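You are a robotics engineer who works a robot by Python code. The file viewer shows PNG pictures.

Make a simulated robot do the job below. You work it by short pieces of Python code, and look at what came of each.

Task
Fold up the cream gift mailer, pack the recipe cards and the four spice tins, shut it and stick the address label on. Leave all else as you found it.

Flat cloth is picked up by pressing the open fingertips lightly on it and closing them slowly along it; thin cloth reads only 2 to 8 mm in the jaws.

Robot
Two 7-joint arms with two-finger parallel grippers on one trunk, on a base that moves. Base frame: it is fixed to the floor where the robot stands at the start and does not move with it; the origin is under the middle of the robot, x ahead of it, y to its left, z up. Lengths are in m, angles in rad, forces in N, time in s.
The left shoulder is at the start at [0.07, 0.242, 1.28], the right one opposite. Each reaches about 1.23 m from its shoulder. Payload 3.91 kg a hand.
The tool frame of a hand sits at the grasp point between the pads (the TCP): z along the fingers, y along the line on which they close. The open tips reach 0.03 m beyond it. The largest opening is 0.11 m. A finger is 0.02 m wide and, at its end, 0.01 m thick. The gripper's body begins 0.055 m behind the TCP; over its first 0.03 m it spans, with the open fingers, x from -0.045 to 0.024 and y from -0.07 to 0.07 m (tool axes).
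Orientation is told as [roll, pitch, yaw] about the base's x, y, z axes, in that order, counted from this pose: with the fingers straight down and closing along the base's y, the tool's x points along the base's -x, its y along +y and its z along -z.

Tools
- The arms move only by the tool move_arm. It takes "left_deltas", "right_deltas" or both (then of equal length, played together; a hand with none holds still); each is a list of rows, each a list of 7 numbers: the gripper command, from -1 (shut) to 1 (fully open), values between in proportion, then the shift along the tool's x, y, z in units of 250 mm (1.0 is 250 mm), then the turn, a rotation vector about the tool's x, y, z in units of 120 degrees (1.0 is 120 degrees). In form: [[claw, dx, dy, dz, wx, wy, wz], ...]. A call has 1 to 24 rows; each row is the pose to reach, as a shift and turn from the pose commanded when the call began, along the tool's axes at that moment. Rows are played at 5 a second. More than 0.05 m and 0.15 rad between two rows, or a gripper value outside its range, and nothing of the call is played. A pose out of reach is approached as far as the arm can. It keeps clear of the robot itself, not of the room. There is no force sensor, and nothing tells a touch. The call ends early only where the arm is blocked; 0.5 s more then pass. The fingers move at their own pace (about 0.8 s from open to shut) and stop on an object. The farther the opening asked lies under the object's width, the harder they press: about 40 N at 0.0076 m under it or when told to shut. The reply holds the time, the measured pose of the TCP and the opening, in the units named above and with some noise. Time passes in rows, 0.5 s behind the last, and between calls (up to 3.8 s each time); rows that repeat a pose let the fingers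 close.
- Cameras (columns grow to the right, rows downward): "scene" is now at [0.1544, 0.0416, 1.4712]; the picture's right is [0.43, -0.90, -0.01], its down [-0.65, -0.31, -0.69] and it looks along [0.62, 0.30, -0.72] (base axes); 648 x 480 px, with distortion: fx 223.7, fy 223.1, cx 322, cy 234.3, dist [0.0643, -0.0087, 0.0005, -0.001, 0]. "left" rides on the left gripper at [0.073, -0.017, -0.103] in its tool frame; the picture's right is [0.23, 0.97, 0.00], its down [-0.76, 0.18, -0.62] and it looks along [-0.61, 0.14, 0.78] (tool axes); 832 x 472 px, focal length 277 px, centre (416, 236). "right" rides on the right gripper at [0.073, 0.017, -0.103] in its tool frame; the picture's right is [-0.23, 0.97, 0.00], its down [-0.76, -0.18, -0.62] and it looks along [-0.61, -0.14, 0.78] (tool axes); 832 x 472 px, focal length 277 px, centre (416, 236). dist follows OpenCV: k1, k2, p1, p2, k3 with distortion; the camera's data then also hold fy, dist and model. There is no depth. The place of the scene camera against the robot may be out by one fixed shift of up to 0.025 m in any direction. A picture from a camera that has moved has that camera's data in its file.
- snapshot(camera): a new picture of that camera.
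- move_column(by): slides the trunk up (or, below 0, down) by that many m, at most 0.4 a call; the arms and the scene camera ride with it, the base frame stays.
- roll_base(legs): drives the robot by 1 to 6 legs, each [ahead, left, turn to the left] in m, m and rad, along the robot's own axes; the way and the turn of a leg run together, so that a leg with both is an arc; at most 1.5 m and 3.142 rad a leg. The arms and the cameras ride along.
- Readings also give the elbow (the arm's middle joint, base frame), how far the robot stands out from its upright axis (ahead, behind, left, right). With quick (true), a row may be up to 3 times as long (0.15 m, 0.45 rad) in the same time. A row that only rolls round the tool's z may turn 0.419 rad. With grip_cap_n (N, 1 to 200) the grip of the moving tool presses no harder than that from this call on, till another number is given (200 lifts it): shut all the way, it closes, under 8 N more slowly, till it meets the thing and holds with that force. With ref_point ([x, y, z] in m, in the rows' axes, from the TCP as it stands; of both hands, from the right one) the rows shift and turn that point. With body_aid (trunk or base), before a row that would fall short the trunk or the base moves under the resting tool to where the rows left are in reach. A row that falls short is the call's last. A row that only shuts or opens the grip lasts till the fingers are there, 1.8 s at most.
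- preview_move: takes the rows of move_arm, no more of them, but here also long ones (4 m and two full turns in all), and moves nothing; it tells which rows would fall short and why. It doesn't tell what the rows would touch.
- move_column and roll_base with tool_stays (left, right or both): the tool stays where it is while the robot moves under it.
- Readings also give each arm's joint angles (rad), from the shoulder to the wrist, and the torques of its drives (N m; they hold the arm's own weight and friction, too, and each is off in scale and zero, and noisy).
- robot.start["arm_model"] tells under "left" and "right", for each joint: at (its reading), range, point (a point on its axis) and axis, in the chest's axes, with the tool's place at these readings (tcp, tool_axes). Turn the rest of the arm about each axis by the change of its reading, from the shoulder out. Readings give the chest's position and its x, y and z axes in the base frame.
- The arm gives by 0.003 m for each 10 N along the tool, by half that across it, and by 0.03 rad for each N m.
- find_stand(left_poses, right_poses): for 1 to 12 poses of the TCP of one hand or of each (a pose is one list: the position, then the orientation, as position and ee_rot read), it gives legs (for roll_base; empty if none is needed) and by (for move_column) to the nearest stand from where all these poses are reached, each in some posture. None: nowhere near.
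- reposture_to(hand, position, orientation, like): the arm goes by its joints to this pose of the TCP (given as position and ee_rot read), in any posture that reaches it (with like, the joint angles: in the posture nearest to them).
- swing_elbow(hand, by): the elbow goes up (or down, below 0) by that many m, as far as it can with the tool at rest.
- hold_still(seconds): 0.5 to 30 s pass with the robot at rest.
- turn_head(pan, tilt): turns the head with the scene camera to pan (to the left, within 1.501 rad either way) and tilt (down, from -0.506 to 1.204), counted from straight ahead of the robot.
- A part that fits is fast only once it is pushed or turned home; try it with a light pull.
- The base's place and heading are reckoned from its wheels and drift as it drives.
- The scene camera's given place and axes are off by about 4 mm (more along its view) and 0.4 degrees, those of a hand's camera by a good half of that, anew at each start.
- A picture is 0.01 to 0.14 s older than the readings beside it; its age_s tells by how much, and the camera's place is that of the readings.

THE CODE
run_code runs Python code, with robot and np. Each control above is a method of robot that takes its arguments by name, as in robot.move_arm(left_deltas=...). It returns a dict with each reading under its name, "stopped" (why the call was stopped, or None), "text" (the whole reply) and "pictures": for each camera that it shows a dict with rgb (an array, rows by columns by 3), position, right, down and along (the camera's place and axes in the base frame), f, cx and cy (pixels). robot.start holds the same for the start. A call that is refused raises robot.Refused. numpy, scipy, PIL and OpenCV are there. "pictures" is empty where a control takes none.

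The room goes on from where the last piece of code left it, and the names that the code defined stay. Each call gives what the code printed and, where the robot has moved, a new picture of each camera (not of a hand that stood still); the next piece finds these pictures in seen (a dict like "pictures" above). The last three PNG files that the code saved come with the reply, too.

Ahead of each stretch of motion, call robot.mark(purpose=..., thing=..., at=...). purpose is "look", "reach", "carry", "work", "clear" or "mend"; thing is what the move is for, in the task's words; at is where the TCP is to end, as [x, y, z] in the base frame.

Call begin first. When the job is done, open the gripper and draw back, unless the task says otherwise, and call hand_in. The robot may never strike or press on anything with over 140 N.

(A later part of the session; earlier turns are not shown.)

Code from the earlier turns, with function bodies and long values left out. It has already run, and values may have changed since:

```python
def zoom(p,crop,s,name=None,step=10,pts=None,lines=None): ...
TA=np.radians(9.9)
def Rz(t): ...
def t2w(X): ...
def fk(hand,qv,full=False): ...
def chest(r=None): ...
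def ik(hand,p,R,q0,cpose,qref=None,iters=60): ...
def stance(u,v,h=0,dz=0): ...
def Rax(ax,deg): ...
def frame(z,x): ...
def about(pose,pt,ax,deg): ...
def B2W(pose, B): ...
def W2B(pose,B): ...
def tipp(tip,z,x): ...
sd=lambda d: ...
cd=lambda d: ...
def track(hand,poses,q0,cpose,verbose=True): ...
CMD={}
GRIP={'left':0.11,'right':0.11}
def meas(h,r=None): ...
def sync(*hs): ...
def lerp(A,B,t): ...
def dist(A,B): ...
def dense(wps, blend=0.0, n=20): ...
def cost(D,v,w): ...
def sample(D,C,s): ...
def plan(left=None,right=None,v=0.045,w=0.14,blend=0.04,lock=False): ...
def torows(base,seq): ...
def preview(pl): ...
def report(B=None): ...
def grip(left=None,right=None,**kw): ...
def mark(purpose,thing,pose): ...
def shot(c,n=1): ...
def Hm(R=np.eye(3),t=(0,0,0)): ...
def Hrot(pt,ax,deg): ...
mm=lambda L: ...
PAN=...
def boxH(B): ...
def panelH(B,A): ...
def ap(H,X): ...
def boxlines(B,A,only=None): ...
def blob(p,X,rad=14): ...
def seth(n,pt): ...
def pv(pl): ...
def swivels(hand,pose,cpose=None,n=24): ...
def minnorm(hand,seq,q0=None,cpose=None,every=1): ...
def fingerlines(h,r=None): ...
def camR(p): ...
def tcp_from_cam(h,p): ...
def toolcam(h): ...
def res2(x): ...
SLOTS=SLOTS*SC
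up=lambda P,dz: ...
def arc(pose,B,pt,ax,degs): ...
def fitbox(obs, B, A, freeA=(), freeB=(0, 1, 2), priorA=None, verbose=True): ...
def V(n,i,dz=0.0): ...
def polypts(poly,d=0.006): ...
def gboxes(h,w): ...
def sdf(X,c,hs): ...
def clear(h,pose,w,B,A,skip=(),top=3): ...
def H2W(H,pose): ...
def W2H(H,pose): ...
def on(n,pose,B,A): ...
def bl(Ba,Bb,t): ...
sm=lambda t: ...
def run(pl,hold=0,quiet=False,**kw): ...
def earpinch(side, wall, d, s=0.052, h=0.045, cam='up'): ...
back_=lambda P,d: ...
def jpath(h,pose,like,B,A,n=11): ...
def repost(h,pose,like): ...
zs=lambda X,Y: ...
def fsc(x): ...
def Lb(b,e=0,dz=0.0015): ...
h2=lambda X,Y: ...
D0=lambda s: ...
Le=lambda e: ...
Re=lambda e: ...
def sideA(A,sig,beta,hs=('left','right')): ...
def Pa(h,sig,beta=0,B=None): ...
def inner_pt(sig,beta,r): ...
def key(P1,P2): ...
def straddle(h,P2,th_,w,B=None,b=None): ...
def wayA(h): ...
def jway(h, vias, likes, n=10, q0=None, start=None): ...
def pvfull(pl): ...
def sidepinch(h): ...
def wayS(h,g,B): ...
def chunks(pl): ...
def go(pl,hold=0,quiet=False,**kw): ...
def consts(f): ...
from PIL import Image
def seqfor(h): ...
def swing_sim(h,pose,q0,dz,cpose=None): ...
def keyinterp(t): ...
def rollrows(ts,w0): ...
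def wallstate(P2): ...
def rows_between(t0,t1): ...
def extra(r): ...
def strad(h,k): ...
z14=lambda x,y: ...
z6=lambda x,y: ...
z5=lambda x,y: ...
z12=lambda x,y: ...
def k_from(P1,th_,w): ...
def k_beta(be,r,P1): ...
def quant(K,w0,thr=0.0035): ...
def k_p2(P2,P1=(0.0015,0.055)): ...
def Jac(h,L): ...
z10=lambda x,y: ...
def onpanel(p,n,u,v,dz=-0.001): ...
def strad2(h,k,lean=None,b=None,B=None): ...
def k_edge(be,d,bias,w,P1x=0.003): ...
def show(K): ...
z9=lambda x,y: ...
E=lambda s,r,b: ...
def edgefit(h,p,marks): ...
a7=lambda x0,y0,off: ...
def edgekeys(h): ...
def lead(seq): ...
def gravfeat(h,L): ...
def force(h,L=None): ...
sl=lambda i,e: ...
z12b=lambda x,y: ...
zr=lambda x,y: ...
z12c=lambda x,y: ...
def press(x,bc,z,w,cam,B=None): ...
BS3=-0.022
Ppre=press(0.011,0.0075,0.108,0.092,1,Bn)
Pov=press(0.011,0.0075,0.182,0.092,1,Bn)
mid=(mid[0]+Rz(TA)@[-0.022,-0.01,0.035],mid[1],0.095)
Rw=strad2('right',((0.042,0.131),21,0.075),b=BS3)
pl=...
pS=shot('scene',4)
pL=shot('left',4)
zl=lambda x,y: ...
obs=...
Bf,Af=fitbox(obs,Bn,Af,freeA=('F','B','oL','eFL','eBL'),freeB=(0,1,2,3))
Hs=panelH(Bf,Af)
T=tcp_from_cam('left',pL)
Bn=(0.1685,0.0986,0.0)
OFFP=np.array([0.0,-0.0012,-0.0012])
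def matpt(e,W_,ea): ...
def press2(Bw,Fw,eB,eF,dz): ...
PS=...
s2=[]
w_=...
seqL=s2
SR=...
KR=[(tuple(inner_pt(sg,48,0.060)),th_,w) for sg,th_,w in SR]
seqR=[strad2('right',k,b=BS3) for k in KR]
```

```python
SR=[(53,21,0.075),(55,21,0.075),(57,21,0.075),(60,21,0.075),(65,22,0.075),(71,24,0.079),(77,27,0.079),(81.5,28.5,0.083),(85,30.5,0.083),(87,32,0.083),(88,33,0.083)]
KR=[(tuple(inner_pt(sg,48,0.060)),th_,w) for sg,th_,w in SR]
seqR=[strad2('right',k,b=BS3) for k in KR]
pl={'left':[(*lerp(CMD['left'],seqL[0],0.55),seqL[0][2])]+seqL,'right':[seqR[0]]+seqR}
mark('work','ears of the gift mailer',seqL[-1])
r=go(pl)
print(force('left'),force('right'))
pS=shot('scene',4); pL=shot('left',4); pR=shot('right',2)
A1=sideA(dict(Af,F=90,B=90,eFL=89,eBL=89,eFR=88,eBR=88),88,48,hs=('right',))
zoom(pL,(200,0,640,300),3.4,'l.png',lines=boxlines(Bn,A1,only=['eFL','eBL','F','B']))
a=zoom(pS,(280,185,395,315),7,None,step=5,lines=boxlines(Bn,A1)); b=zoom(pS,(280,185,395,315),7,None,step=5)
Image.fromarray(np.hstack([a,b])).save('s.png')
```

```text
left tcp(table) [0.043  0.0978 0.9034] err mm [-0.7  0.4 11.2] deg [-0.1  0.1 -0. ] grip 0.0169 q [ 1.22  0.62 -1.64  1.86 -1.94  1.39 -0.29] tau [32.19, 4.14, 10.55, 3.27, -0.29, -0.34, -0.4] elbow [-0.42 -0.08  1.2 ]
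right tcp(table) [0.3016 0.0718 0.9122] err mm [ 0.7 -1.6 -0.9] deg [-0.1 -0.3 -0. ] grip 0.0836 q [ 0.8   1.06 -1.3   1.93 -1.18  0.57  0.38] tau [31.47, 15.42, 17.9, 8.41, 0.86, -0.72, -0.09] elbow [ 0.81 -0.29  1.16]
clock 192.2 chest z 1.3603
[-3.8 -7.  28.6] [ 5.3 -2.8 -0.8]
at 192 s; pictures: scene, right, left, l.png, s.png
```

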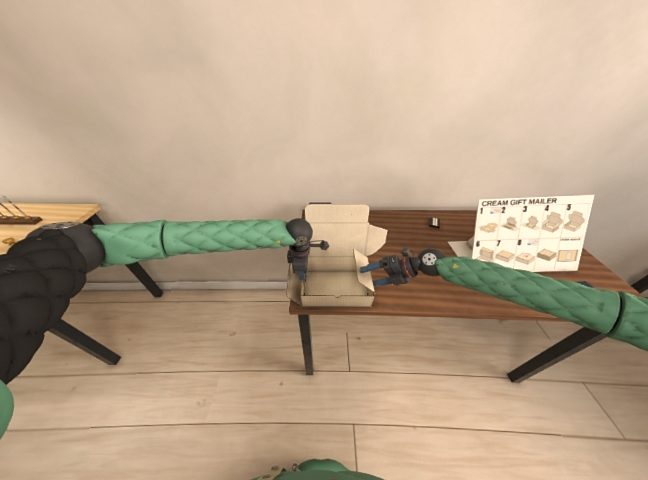

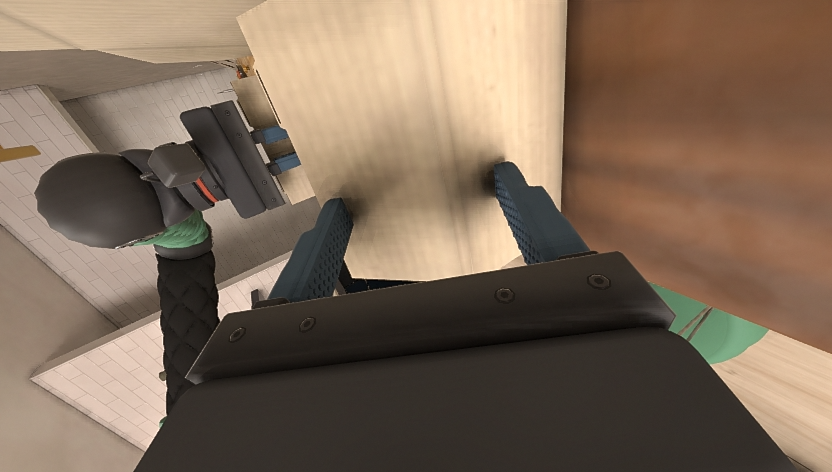

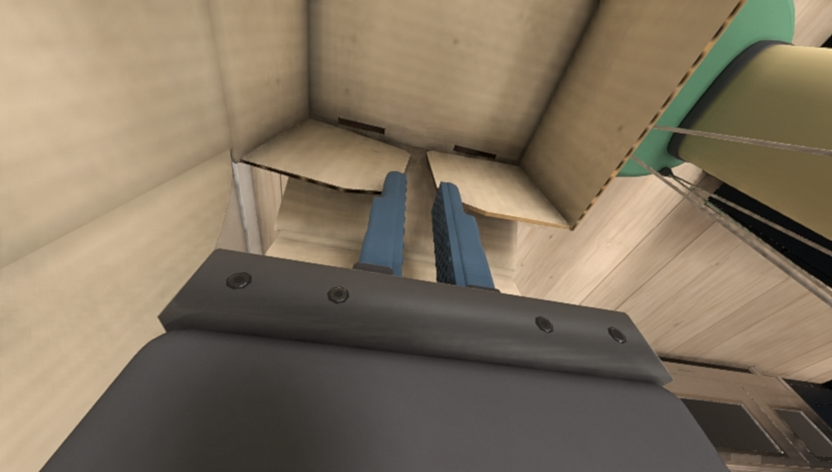

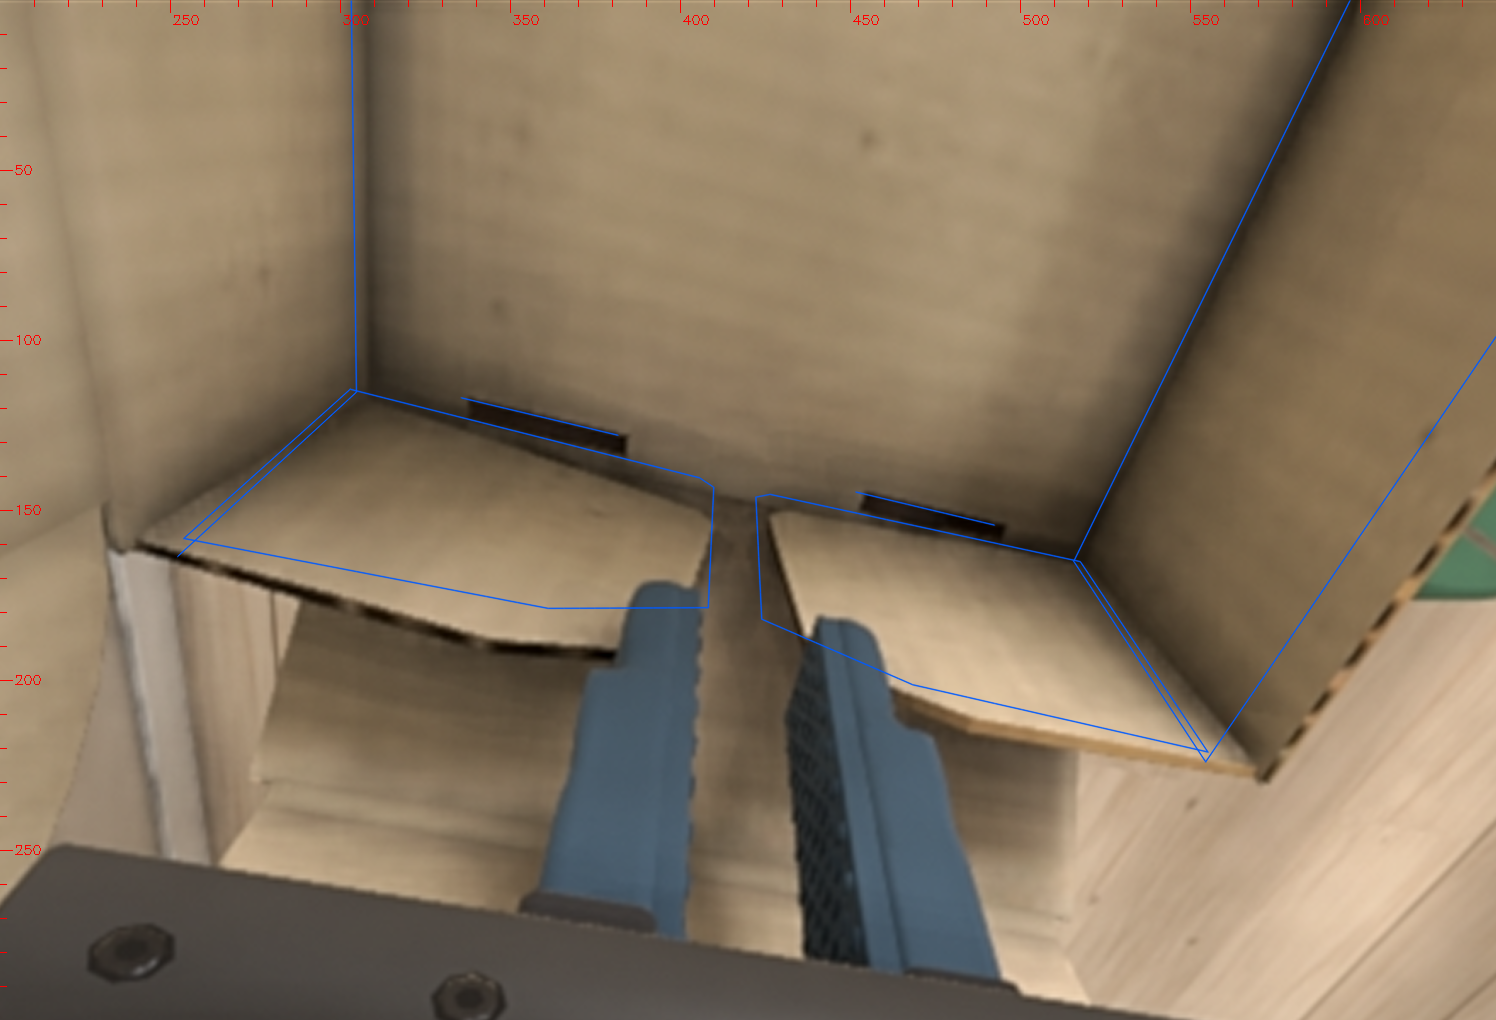

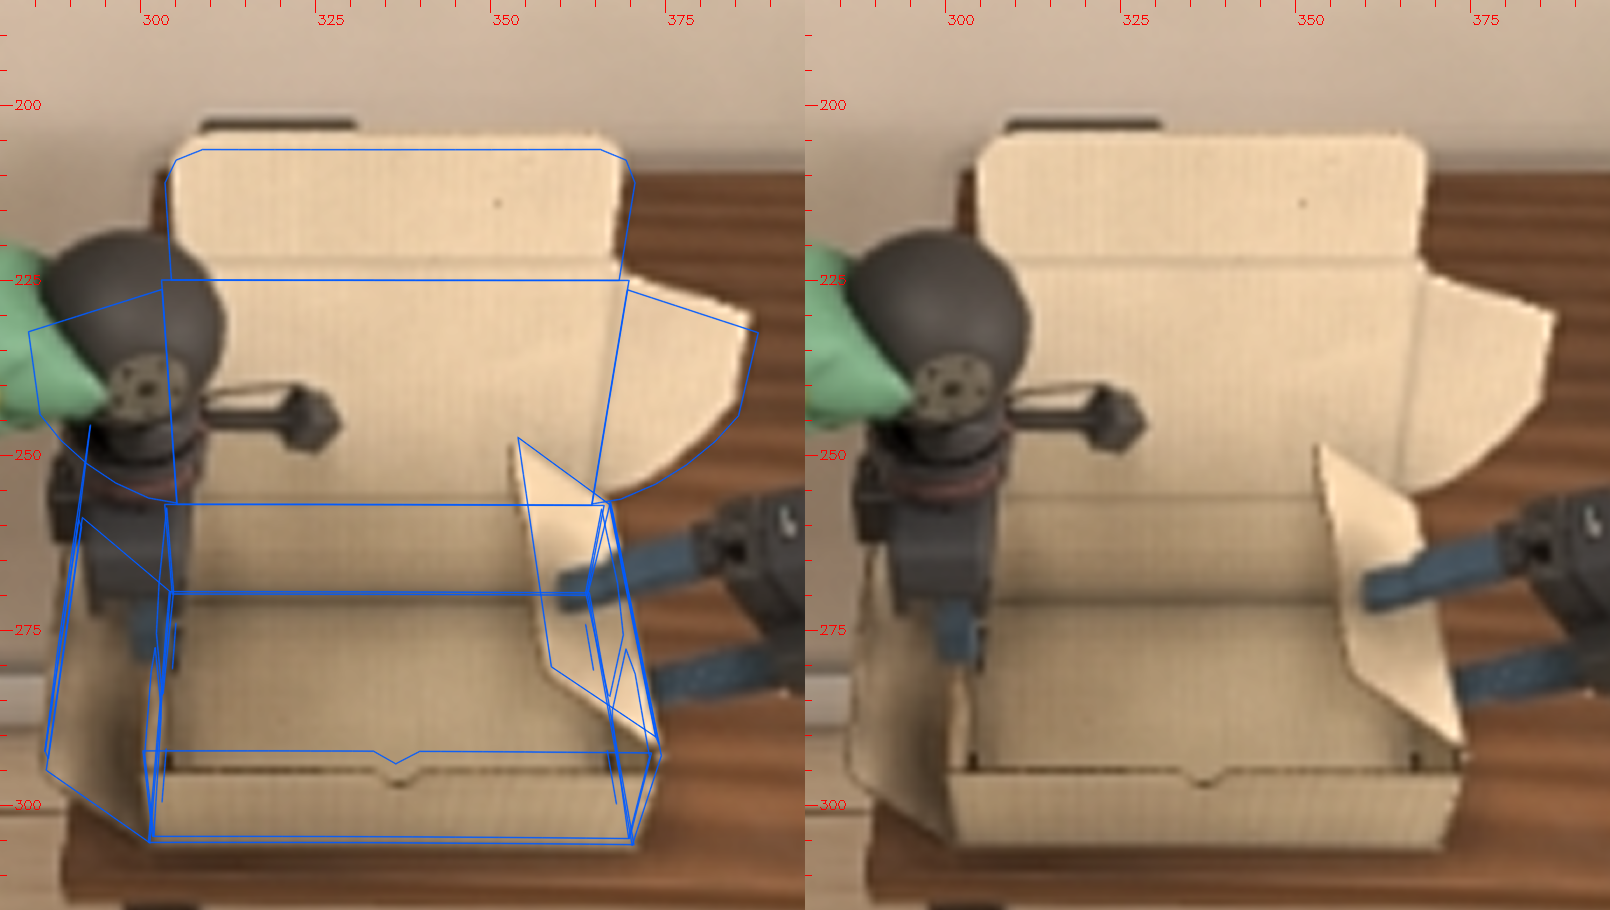

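```python
zl=lambda x,y:(200+x/3.4,y/3.4)
obs=[(pL,'base',sl(1,1),*zl(469,409)),(pL,'base',sl(1,-1),*zl(627,445)),(pL,'base',sl(0,1),*zl(862,502)),(pL,'base',sl(0,-1),*zl(1004,533)),
(pL,'eBL',V('eBL',1,0.001),*zl(708,513),2),(pL,'eBL',V('eBL',4,0.001),*zl(482,642),np.array([3,1])),(pL,'eBL',V('eBL',5,0.001),*zl(138,540),2),
(pL,'eFL',V('eFL',2,0.001),*zl(771,518),1.5),(pL,'eFL',V('eFL',4,0.001),*zl(970,720),np.array([3,1])),(pL,'F',V('F',6),*zl(1268,780),2),
(pS,'F',np.array([0.05,-0.1614,0]),350,295.1,np.array([50,0.5])),(pS,'F',V('F',0),301.3,306,1),(pS,'F',V('F',1),371,306.3,1),(pS,'lid',np.array([0,0.1614,0.001]),335,256,np.array([50,0.7])),
(pS,'iR',V('iR',2),353.7,248.5),(pS,'iR',V('iR',1),358,281.5),(pS,'oR',V('oR',1),374.3,293,1.5),
(pR,'iR',V('iR',2,-0.001),237,17,2),(pR,'oR',np.array([0.1267,0.0,-0.001]),564,100,np.array([2,60]))]
Bf,Af=fitbox(obs,Bn,A1,freeA=('F','B','eFL','eBL','oR','iR'),freeB=(0,1,2,3))
Hs=panelH(Bf,Af); T=tcp_from_cam('left',pL); Hb=np.linalg.inv(Hs['base'])
for e in('eBL','eFL'): print(e,np.round(ap(Hb@Hs[e],PAN[e][3][1:5])*1000,1).tolist())
print(np.round(W2B(T,Bf)[0],4))
zoom(pL,(200,0,640,300),3.4,'l.png',lines=boxlines(Bf,Af,only=['eFL','eBL','F','B']))
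```

```text
B [ 0.1671  0.0966  0.2334 -0.0001  0.      0.    ] A {'F': 83.9, 'B': 83.1, 'eFR': 88.0, 'eFL': 88.9, 'eBR': 88.0, 'eBL': 85.8, 'lid': -3.0, 'oL': 55.1, 'sL': 26.0, 'iL': 18.9, 'oR': 86.7, 'sR': 24.0, 'iR': 29.3} res [ 0.9 -0.2  0.3 -0.1  0.6 -0.6 -0.4 -0.3 -1.3  0.7  1.  -0.5 -0.3 -0.7  0.1  0.5  0.7 -0.3 -0.7 -0.4  0.   0.3  0.1 -0.7 -1.3 -0.9 -0.   0.1 -0.5 -0.1  0.  -0.2  0.5  0.2 -0.  -0.2 -3.3  0.1]
eBL [[-130.2, 9.1, 12.3], [-130.4, 6.3, 16.1], [-130.4, 13.0, 71.1], [-128.5, 39.3, 80.4]]
eFL [[-126.1, -8.7, 11.2], [-126.2, -5.8, 15.0], [-126.2, -11.7, 70.1], [-125.7, -37.9, 79.8]]
[-0.1246  0.0024  0.1041]
at 192 s; pictures: l.png
```

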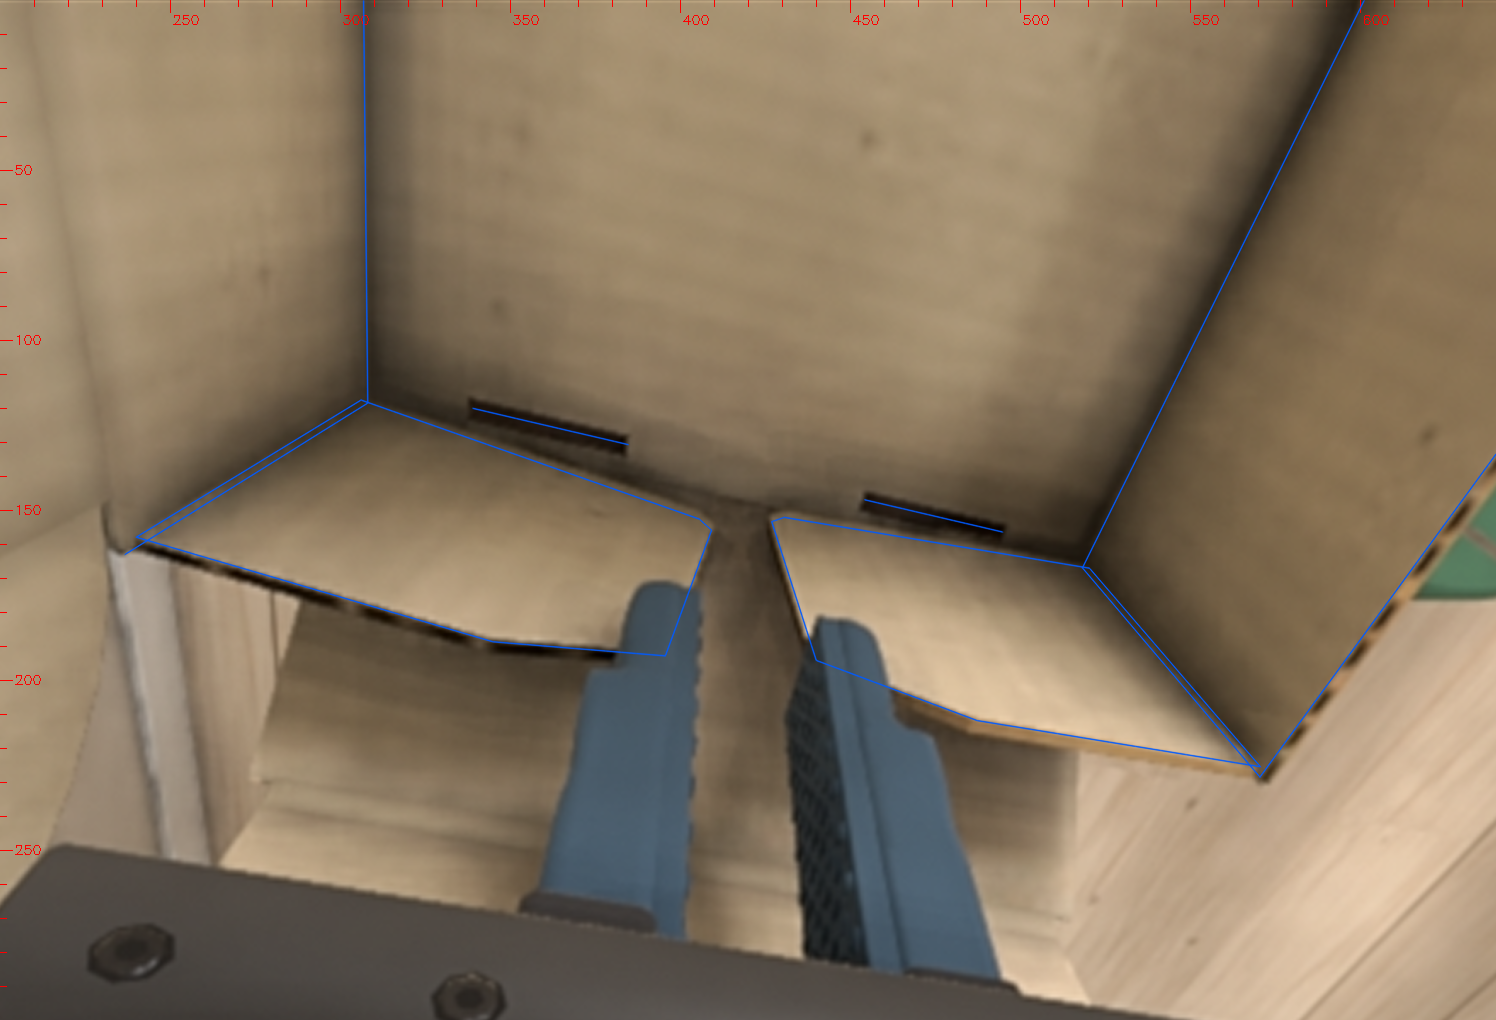

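```python
Bn=(0.1671,0.0966,0.0)
KR2=quant([k_beta(b,r_,(0.0028,z)) for b,r_,z in[(49,0.060,0.058),(50,0.060,0.058),(52,0.060,0.058),(58,0.0597,0.057),(66,0.059,0.056),(74,0.0583,0.055),(82,0.0576,0.054),(90,0.057,0.052),(98,0.0565,0.050),(105,0.056,0.048)]],GRIP['right'])
show(KR2)
PL0=CMD['left']; PL1=(PL0[0]+Rz(TA)@[0.001,0,0],PL0[1])
seqL=[(*PL0,0.0125),(*PL1,0.005)]+[(*PL1,0.005)]*(len(KR2)-2)
seqR=[strad2('right',k,b=BS3+0.002) for k in KR2]
print(clear('right',seqR[-1][:2],seqR[-1][2],Bn,sideA(dict(Af,B=90,F=90),90,105,hs=('right',)),top=8))
mark('work','right inner side wall of the gift mailer',seqR[-1])
r=go({'left':seqL,'right':seqR})
print(force('left'),force('right'))
pS=shot('scene',4); pL=shot('left',4); pR=shot('right',2)
A1=sideA(dict(Af,F=89,B=89,eFL=89,eBL=89,eFR=90,eBR=90),89,105,hs=('right',))
zoom(pL,(200,0,640,300),3.4,'l.png',lines=boxlines(Bn,A1,only=['eFL','eBL','F','B']))
a=zoom(pS,(280,185,395,315),7,None,step=5,lines=boxlines(Bn,A1)); b=zoom(pS,(280,185,395,315),7,None,step=5)
Image.fromarray(np.hstack([a,b])).save('s.png')
```

```text
[-0.0471  0.1284] [0.0028 0.062 ] 36.9 0.083
[-0.0478  0.1276] [0.0028 0.0618] 37.6 0.083
[-0.0493  0.1259] [0.0028 0.0613] 38.9 0.083
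[-0.053   0.1205] [0.0028 0.0591] 42.3 0.083
[-0.0569  0.1128] [0.0028 0.055 ] 46.0 0.083
[-0.0595  0.1046] [0.0028 0.0498] 48.7 0.083
[-0.0611  0.0963] [0.0028 0.054 ] 56.5 0.0766
[-0.0615  0.088 ] [0.0028 0.0464] 57.1 0.0766
[-0.061   0.0798] [0.0028 0.05  ] 64.9 0.0704
[-0.0595  0.0729] [0.0028 0.0401] 62.3 0.0704
[(1, 'iR', 'tip-'), (2, 'eFR', 'tip+'), (2, 'oR', 'tip+'), (13, 'eBR', 'tip+'), (16, 'dR', 'cam'), (21, 'sR', 'fin+'), (35, 'base', 'tip+'), (35, 'table', 'tip+')]
left tcp(table) [0.0448 0.098  0.8995] err mm [0.  0.6 7.3] deg [0.1 0.1 0.1] grip 0.0042 q [ 1.22  0.62 -1.66  1.86 -1.94  1.38 -0.28] tau [36.64, 6.1, 15.26, 8.6, 0.42, -0.05, -0.44] elbow [-0.42 -0.08  1.2 ]
right tcp(table) [0.2787 0.071  0.8833] err mm [-0.5 -2.4 -0.5] deg [-0.3  0.1  0. ] grip 0.0708 q [ 1.03  0.96 -1.52  2.   -1.9   0.84  1.06] tau [31.62, 12.75, 15.28, 8.97, 0.22, -0.09, -0.36] elbow [ 0.78 -0.22  1.19]
clock 194.6 chest z 1.3602
[ 0.6  0.4 15.3] [-0.7  5.2 -0.4]
at 195 s; pictures: scene, right, left, l.png, s.png
```

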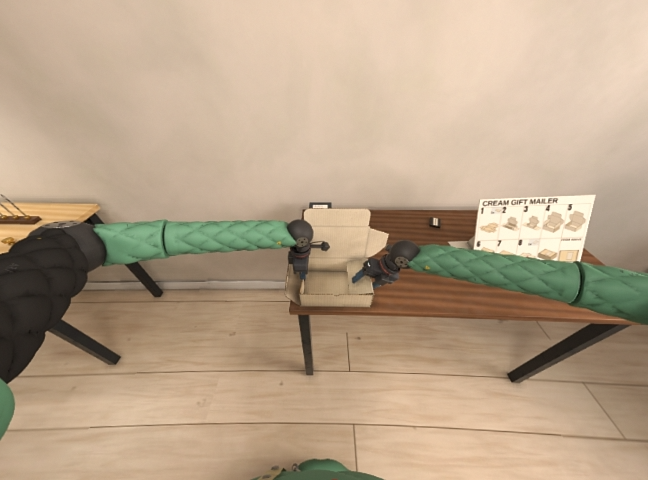

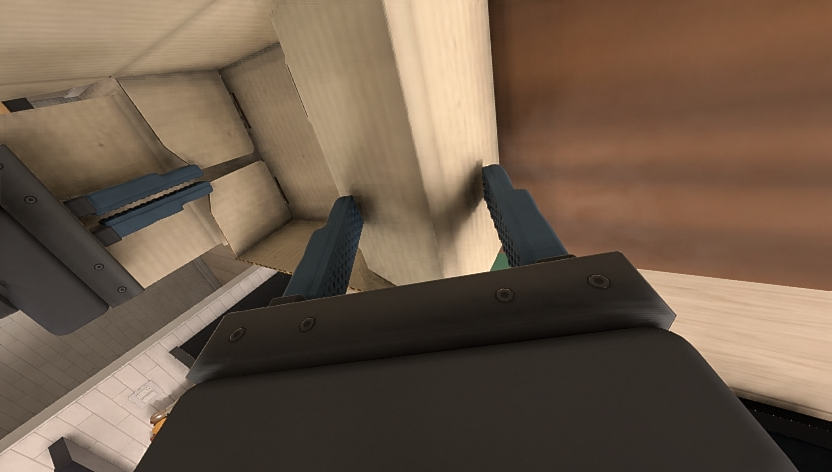

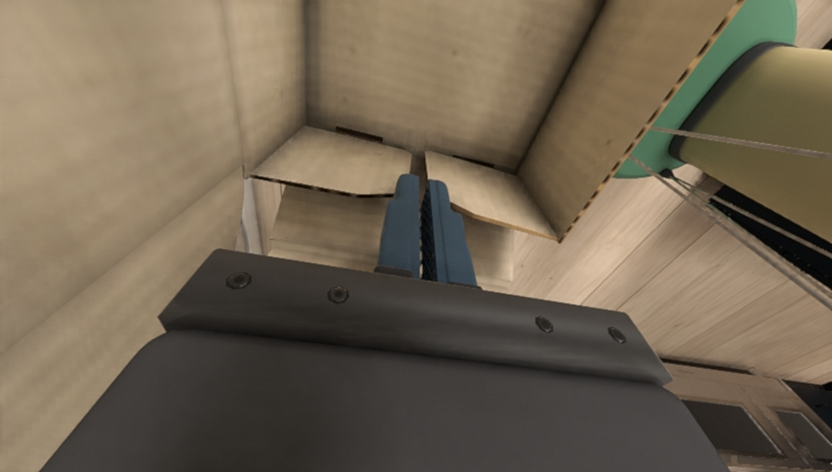

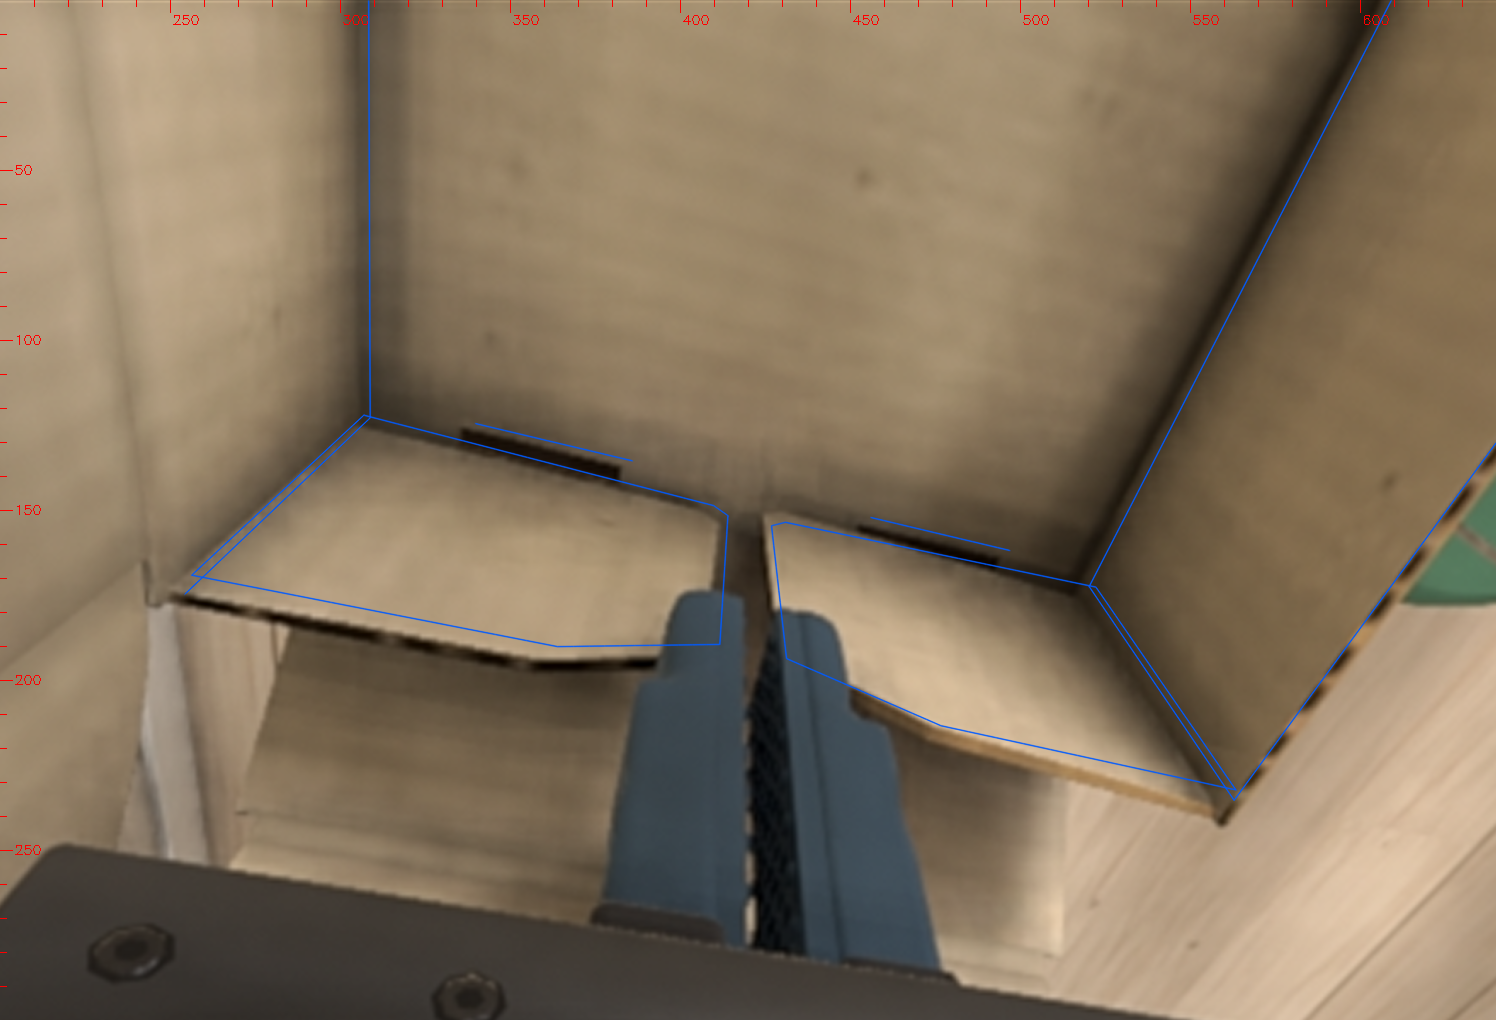

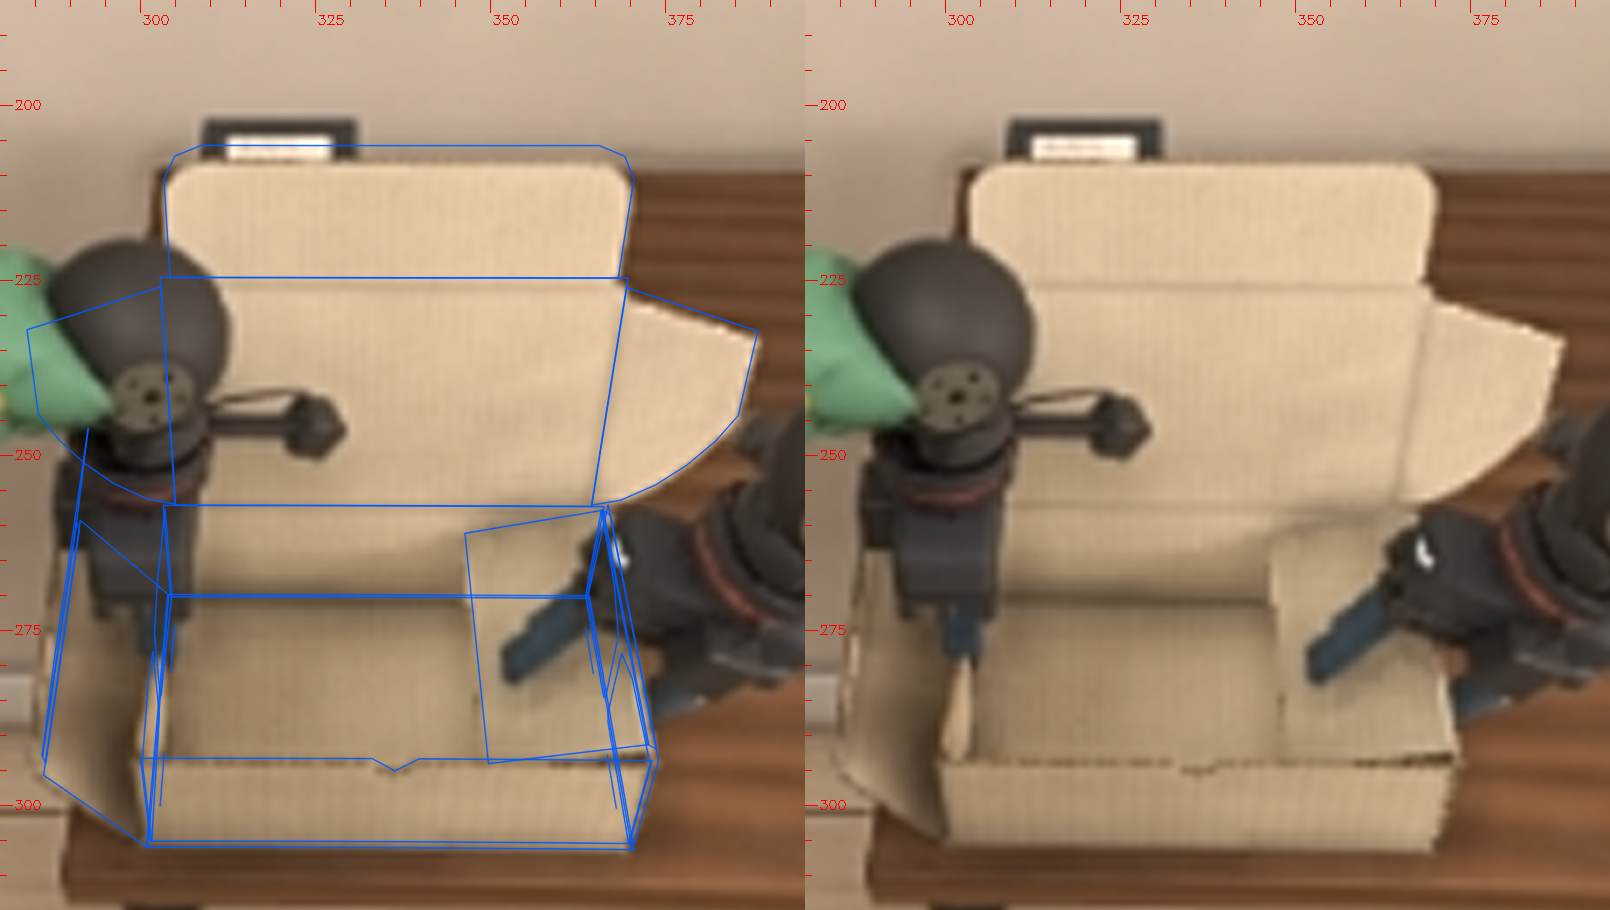

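```python
zoom(pR,(200,0,540,300),4,'r.png',lines=boxlines(Bn,A1,only=['oR','sR','iR','base']))
zl=lambda x,y:(200+x/3.4,y/3.4)
obs=[(pL,'base',sl(1,1),*zl(461,437)),(pL,'base',sl(1,-1),*zl(619,475)),(pL,'eBL',V('eBL',5,0.001),*zl(173,593),2),(pL,'F',V('F',6),*zl(1222,824),2),
(pL,'eBL',V('eBL',4,0.001),*zl(540,661),np.array([3,1])),(pL,'eFL',V('eFL',2,0.001),*zl(766,516),1.5),
(pS,'F',np.array([0.05,-0.1614,0]),350,294,np.array([50,0.5])),(pS,'F',V('F',0),300.3,305.7,1),(pS,'F',V('F',1),370,306.3,1),(pS,'F',V('F',4),336,295.6,0.7),(pS,'lid',np.array([0,0.1614,0.001]),335,257.3,np.array([50,0.7])),
(pR,'oR',np.array([0.1267,0.0,-0.001]),495,100,np.array([1.5,60])),(pR,'base',sl(1,1),233,94,1.5),(pR,'base',sl(1,-1),249,130,1.5)]
Bf,Af=fitbox(obs,Bn,A1,freeA=('F','B','eFL','eBL'),freeB=(0,1,2))
for h,p in(('left',pL),('right',pR)): print(h,'tcp err',np.round((tcp_from_cam(h,p)[0]-CMD[h][0])@Rz(TA)*1000,1))
```

```text
B [ 0.1639  0.0972 -0.4257  0.      0.      0.    ] A {'F': 88.0, 'B': 88.3, 'eFR': 90.0, 'eFL': 92.9, 'eBR': 90.0, 'eBL': 88.9, 'lid': -3.0, 'oL': 55.1, 'sL': 26.0, 'iL': 18.9, 'oR': 89.0, 'sR': 52.5, 'iR': 52.5} res [ 1.6 -0.6  1.1 -0.6  0.3 -1.   0.3 -1.  -0.1 -0.   0.5  0.2  0.  -0.2  0.1 -0.8 -1.1 -0.6 -1.1 -0.3 -0.  -0.1 -2.2  0.4 -1.7 -1.3 -0.5 -1.8]
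left tcp err [-0.4  3.   8.5]
right tcp err [-0.1  0.6  1. ]
at 195 s; pictures: r.png
```

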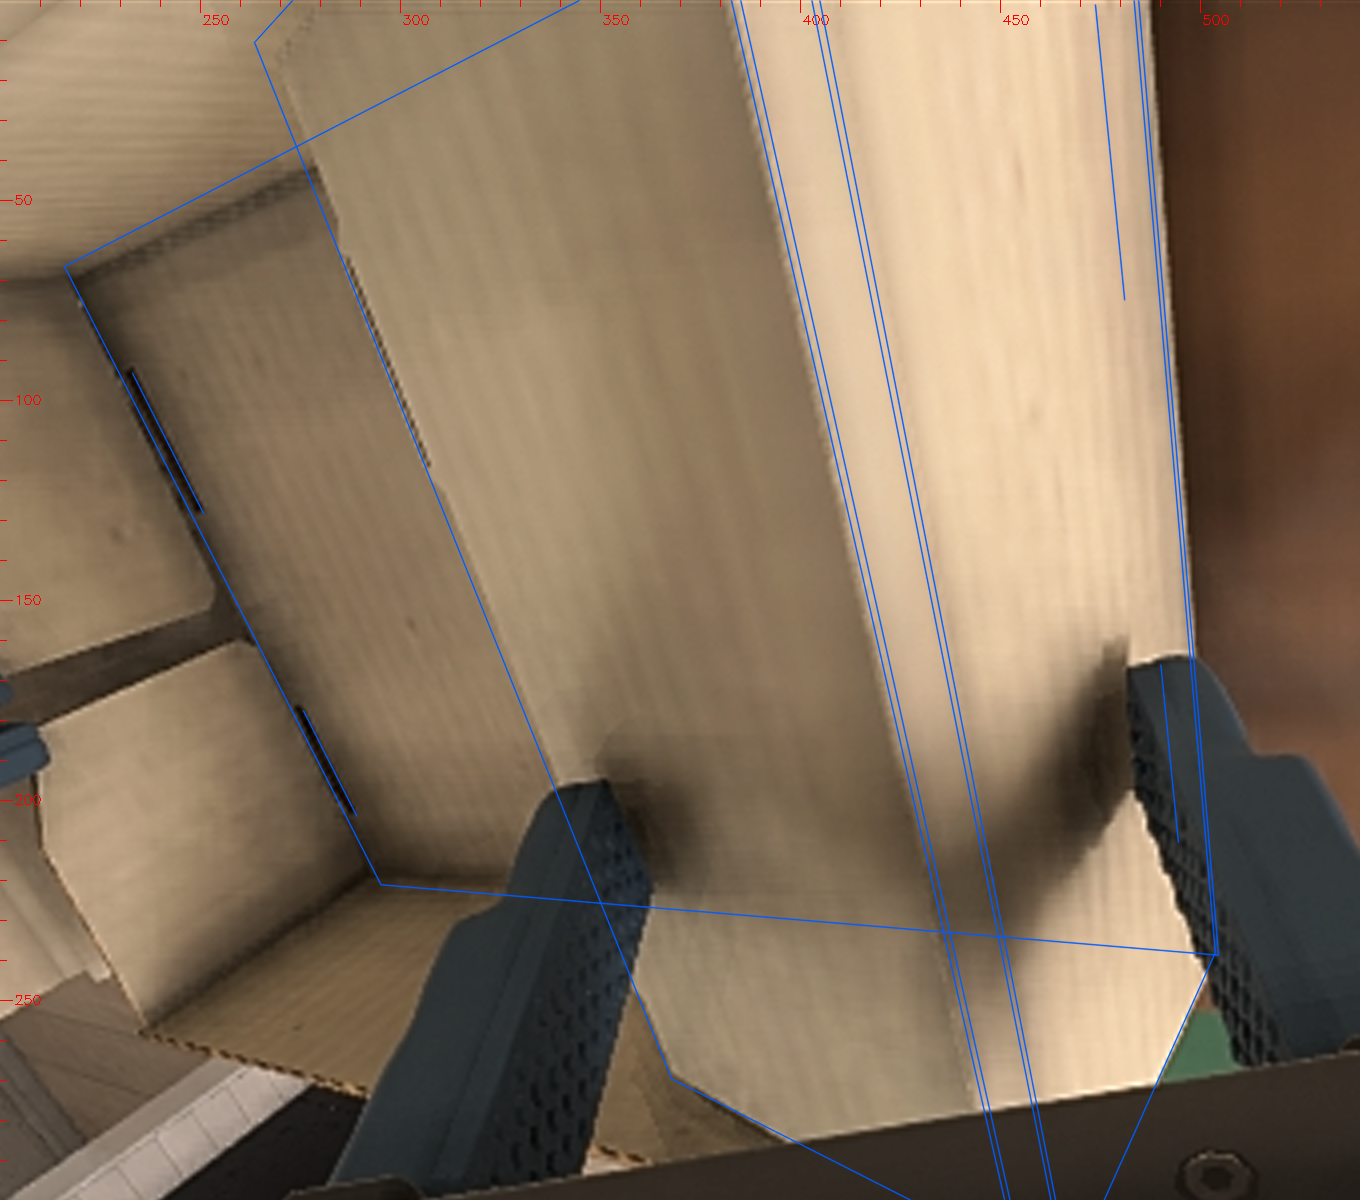

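```python
Bn=(0.1650,0.0972,-0.3)
def k_th(be,r_,th_,P1x=0.0025):
    P2=inner_pt(90,be,r_); return (tuple(P2),th_,float((P1x-P2[0])/sd(th_)))
KR3=[k_th(*x) for x in[(112,0.056,67),(120,0.056,72),(128,0.056,77),(136,0.0565,81),(144,0.0575,85),(152,0.059,88),(160,0.0605,90),(167,0.062,91),(173,0.063,91.5),(178,0.064,91.5)]]
show(KR3)
seqR=[strad2('right',k,b=BS3+0.002) for k in KR3]
ws=[k[2] for k in KR3]; ws=[0.5*(a+b) for a,b in zip(ws,ws[1:]+[ws[-1]-0.003])]
seqR=[(p,R,w) for (p,R,_),w in zip(seqR,ws)]
Pend=strad2('right',((-0.0078,0.0185),91.5,0.0078),b=BS3+0.002)
seqR+=[(*Pend[:2],0.004),(*Pend[:2],0.004),(*up(Pend,-0.0015),0.004),(*up(Pend,-0.003),0.004)]
print(np.round([s[2] for s in seqR],4))
print(clear('right',Pend[:2],0.009,Bn,sideA(dict(Af,B=88.5,F=88.5),90,180,hs=('right',)),top=10))
mark('work','right inner side wall of the gift mailer',seqR[-1])
r=go({'right':seqR})
print(force('left'),force('right')); print(extra(r))
pS=shot('scene',4); pL=shot('left',2); pR=shot('right',3)
A1=sideA(dict(Af,eFR=90,eBR=90),90,180,hs=('right',))
a=zoom(pS,(280,215,395,315),7,None,step=5,lines=boxlines(Bn,A1)); b=zoom(pS,(280,215,395,315),7,None,step=5)
Image.fromarray(np.hstack([a,b])).save('s.png')
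zoom(pR,(300,0,540,300),4.5,'r.png')
```

```text
[-0.0577  0.066 ] [0.0025 0.0404] 67 0.0654
[-0.0547  0.0585] [0.0025 0.0399] 72 0.0601
[-0.0507  0.0516] [0.0025 0.0393] 77 0.0546
[-0.0461  0.0449] [0.0025 0.0372] 81 0.0492
[-0.0409  0.0384] [0.0025 0.0346] 85 0.0436
[-0.0351  0.0323] [0.0025 0.031 ] 88 0.0376
[-0.0282  0.0269] [0.0025 0.0269] 90 0.0307
[-0.0216  0.0228] [0.0025 0.0232] 91 0.0241
[-0.0154  0.0202] [0.0025 0.0207] 91.5 0.0179
[-0.0099  0.0184] [0.0025 0.0187] 91.5 0.0124
[0.0628 0.0574 0.0519 0.0464 0.0406 0.0341 0.0274 0.021  0.0151 0.0109 0.004  0.004  0.004  0.004 ]
[(-2, 'oR', 'fin+'), (-2, 'sR', 'fin+'), (0, 'eFR', 'fin+'), (1, 'iR', 'tip-'), (14, 'eBR', 'tip+'), (16, 'base', 'tip-'), (18, 'table', 'tip-'), (19, 'dR', 'cam'), (19, 'lid', 'cam'), (29, 'F', 'block')]
left tcp(table) [0.0445 0.0979 0.8993] err mm [-0.3  0.5  7.1] deg [0.1 0.1 0.1] grip 0.005 q [ 1.22  0.62 -1.66  1.86 -1.94  1.38 -0.28] tau [36.91, 5.69, 15.57, 7.73, 0.87, 0.46, -0.34] elbow [-0.42 -0.08  1.2 ]
right tcp(table) [0.2825 0.0706 0.8501] err mm [-4.4 -2.8  3.8] deg [-0.1  1.  -0. ] grip 0.0086 q [ 1.12  0.82 -1.66  1.97 -2.18  1.28  1.27] tau [33.63, 12.72, 12.37, 3.7, -0.01, 1.47, -0.53] elbow [ 0.72 -0.15  1.19]
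clock 197.8 chest z 1.3606
[ 0.7  0.1 14.2] [-6.8  1.9  5.1]
["right joints allow a turn about the tool's z of: [2.443, -4.538]"]
at 198 s; pictures: scene, right, s.png, r.png
```

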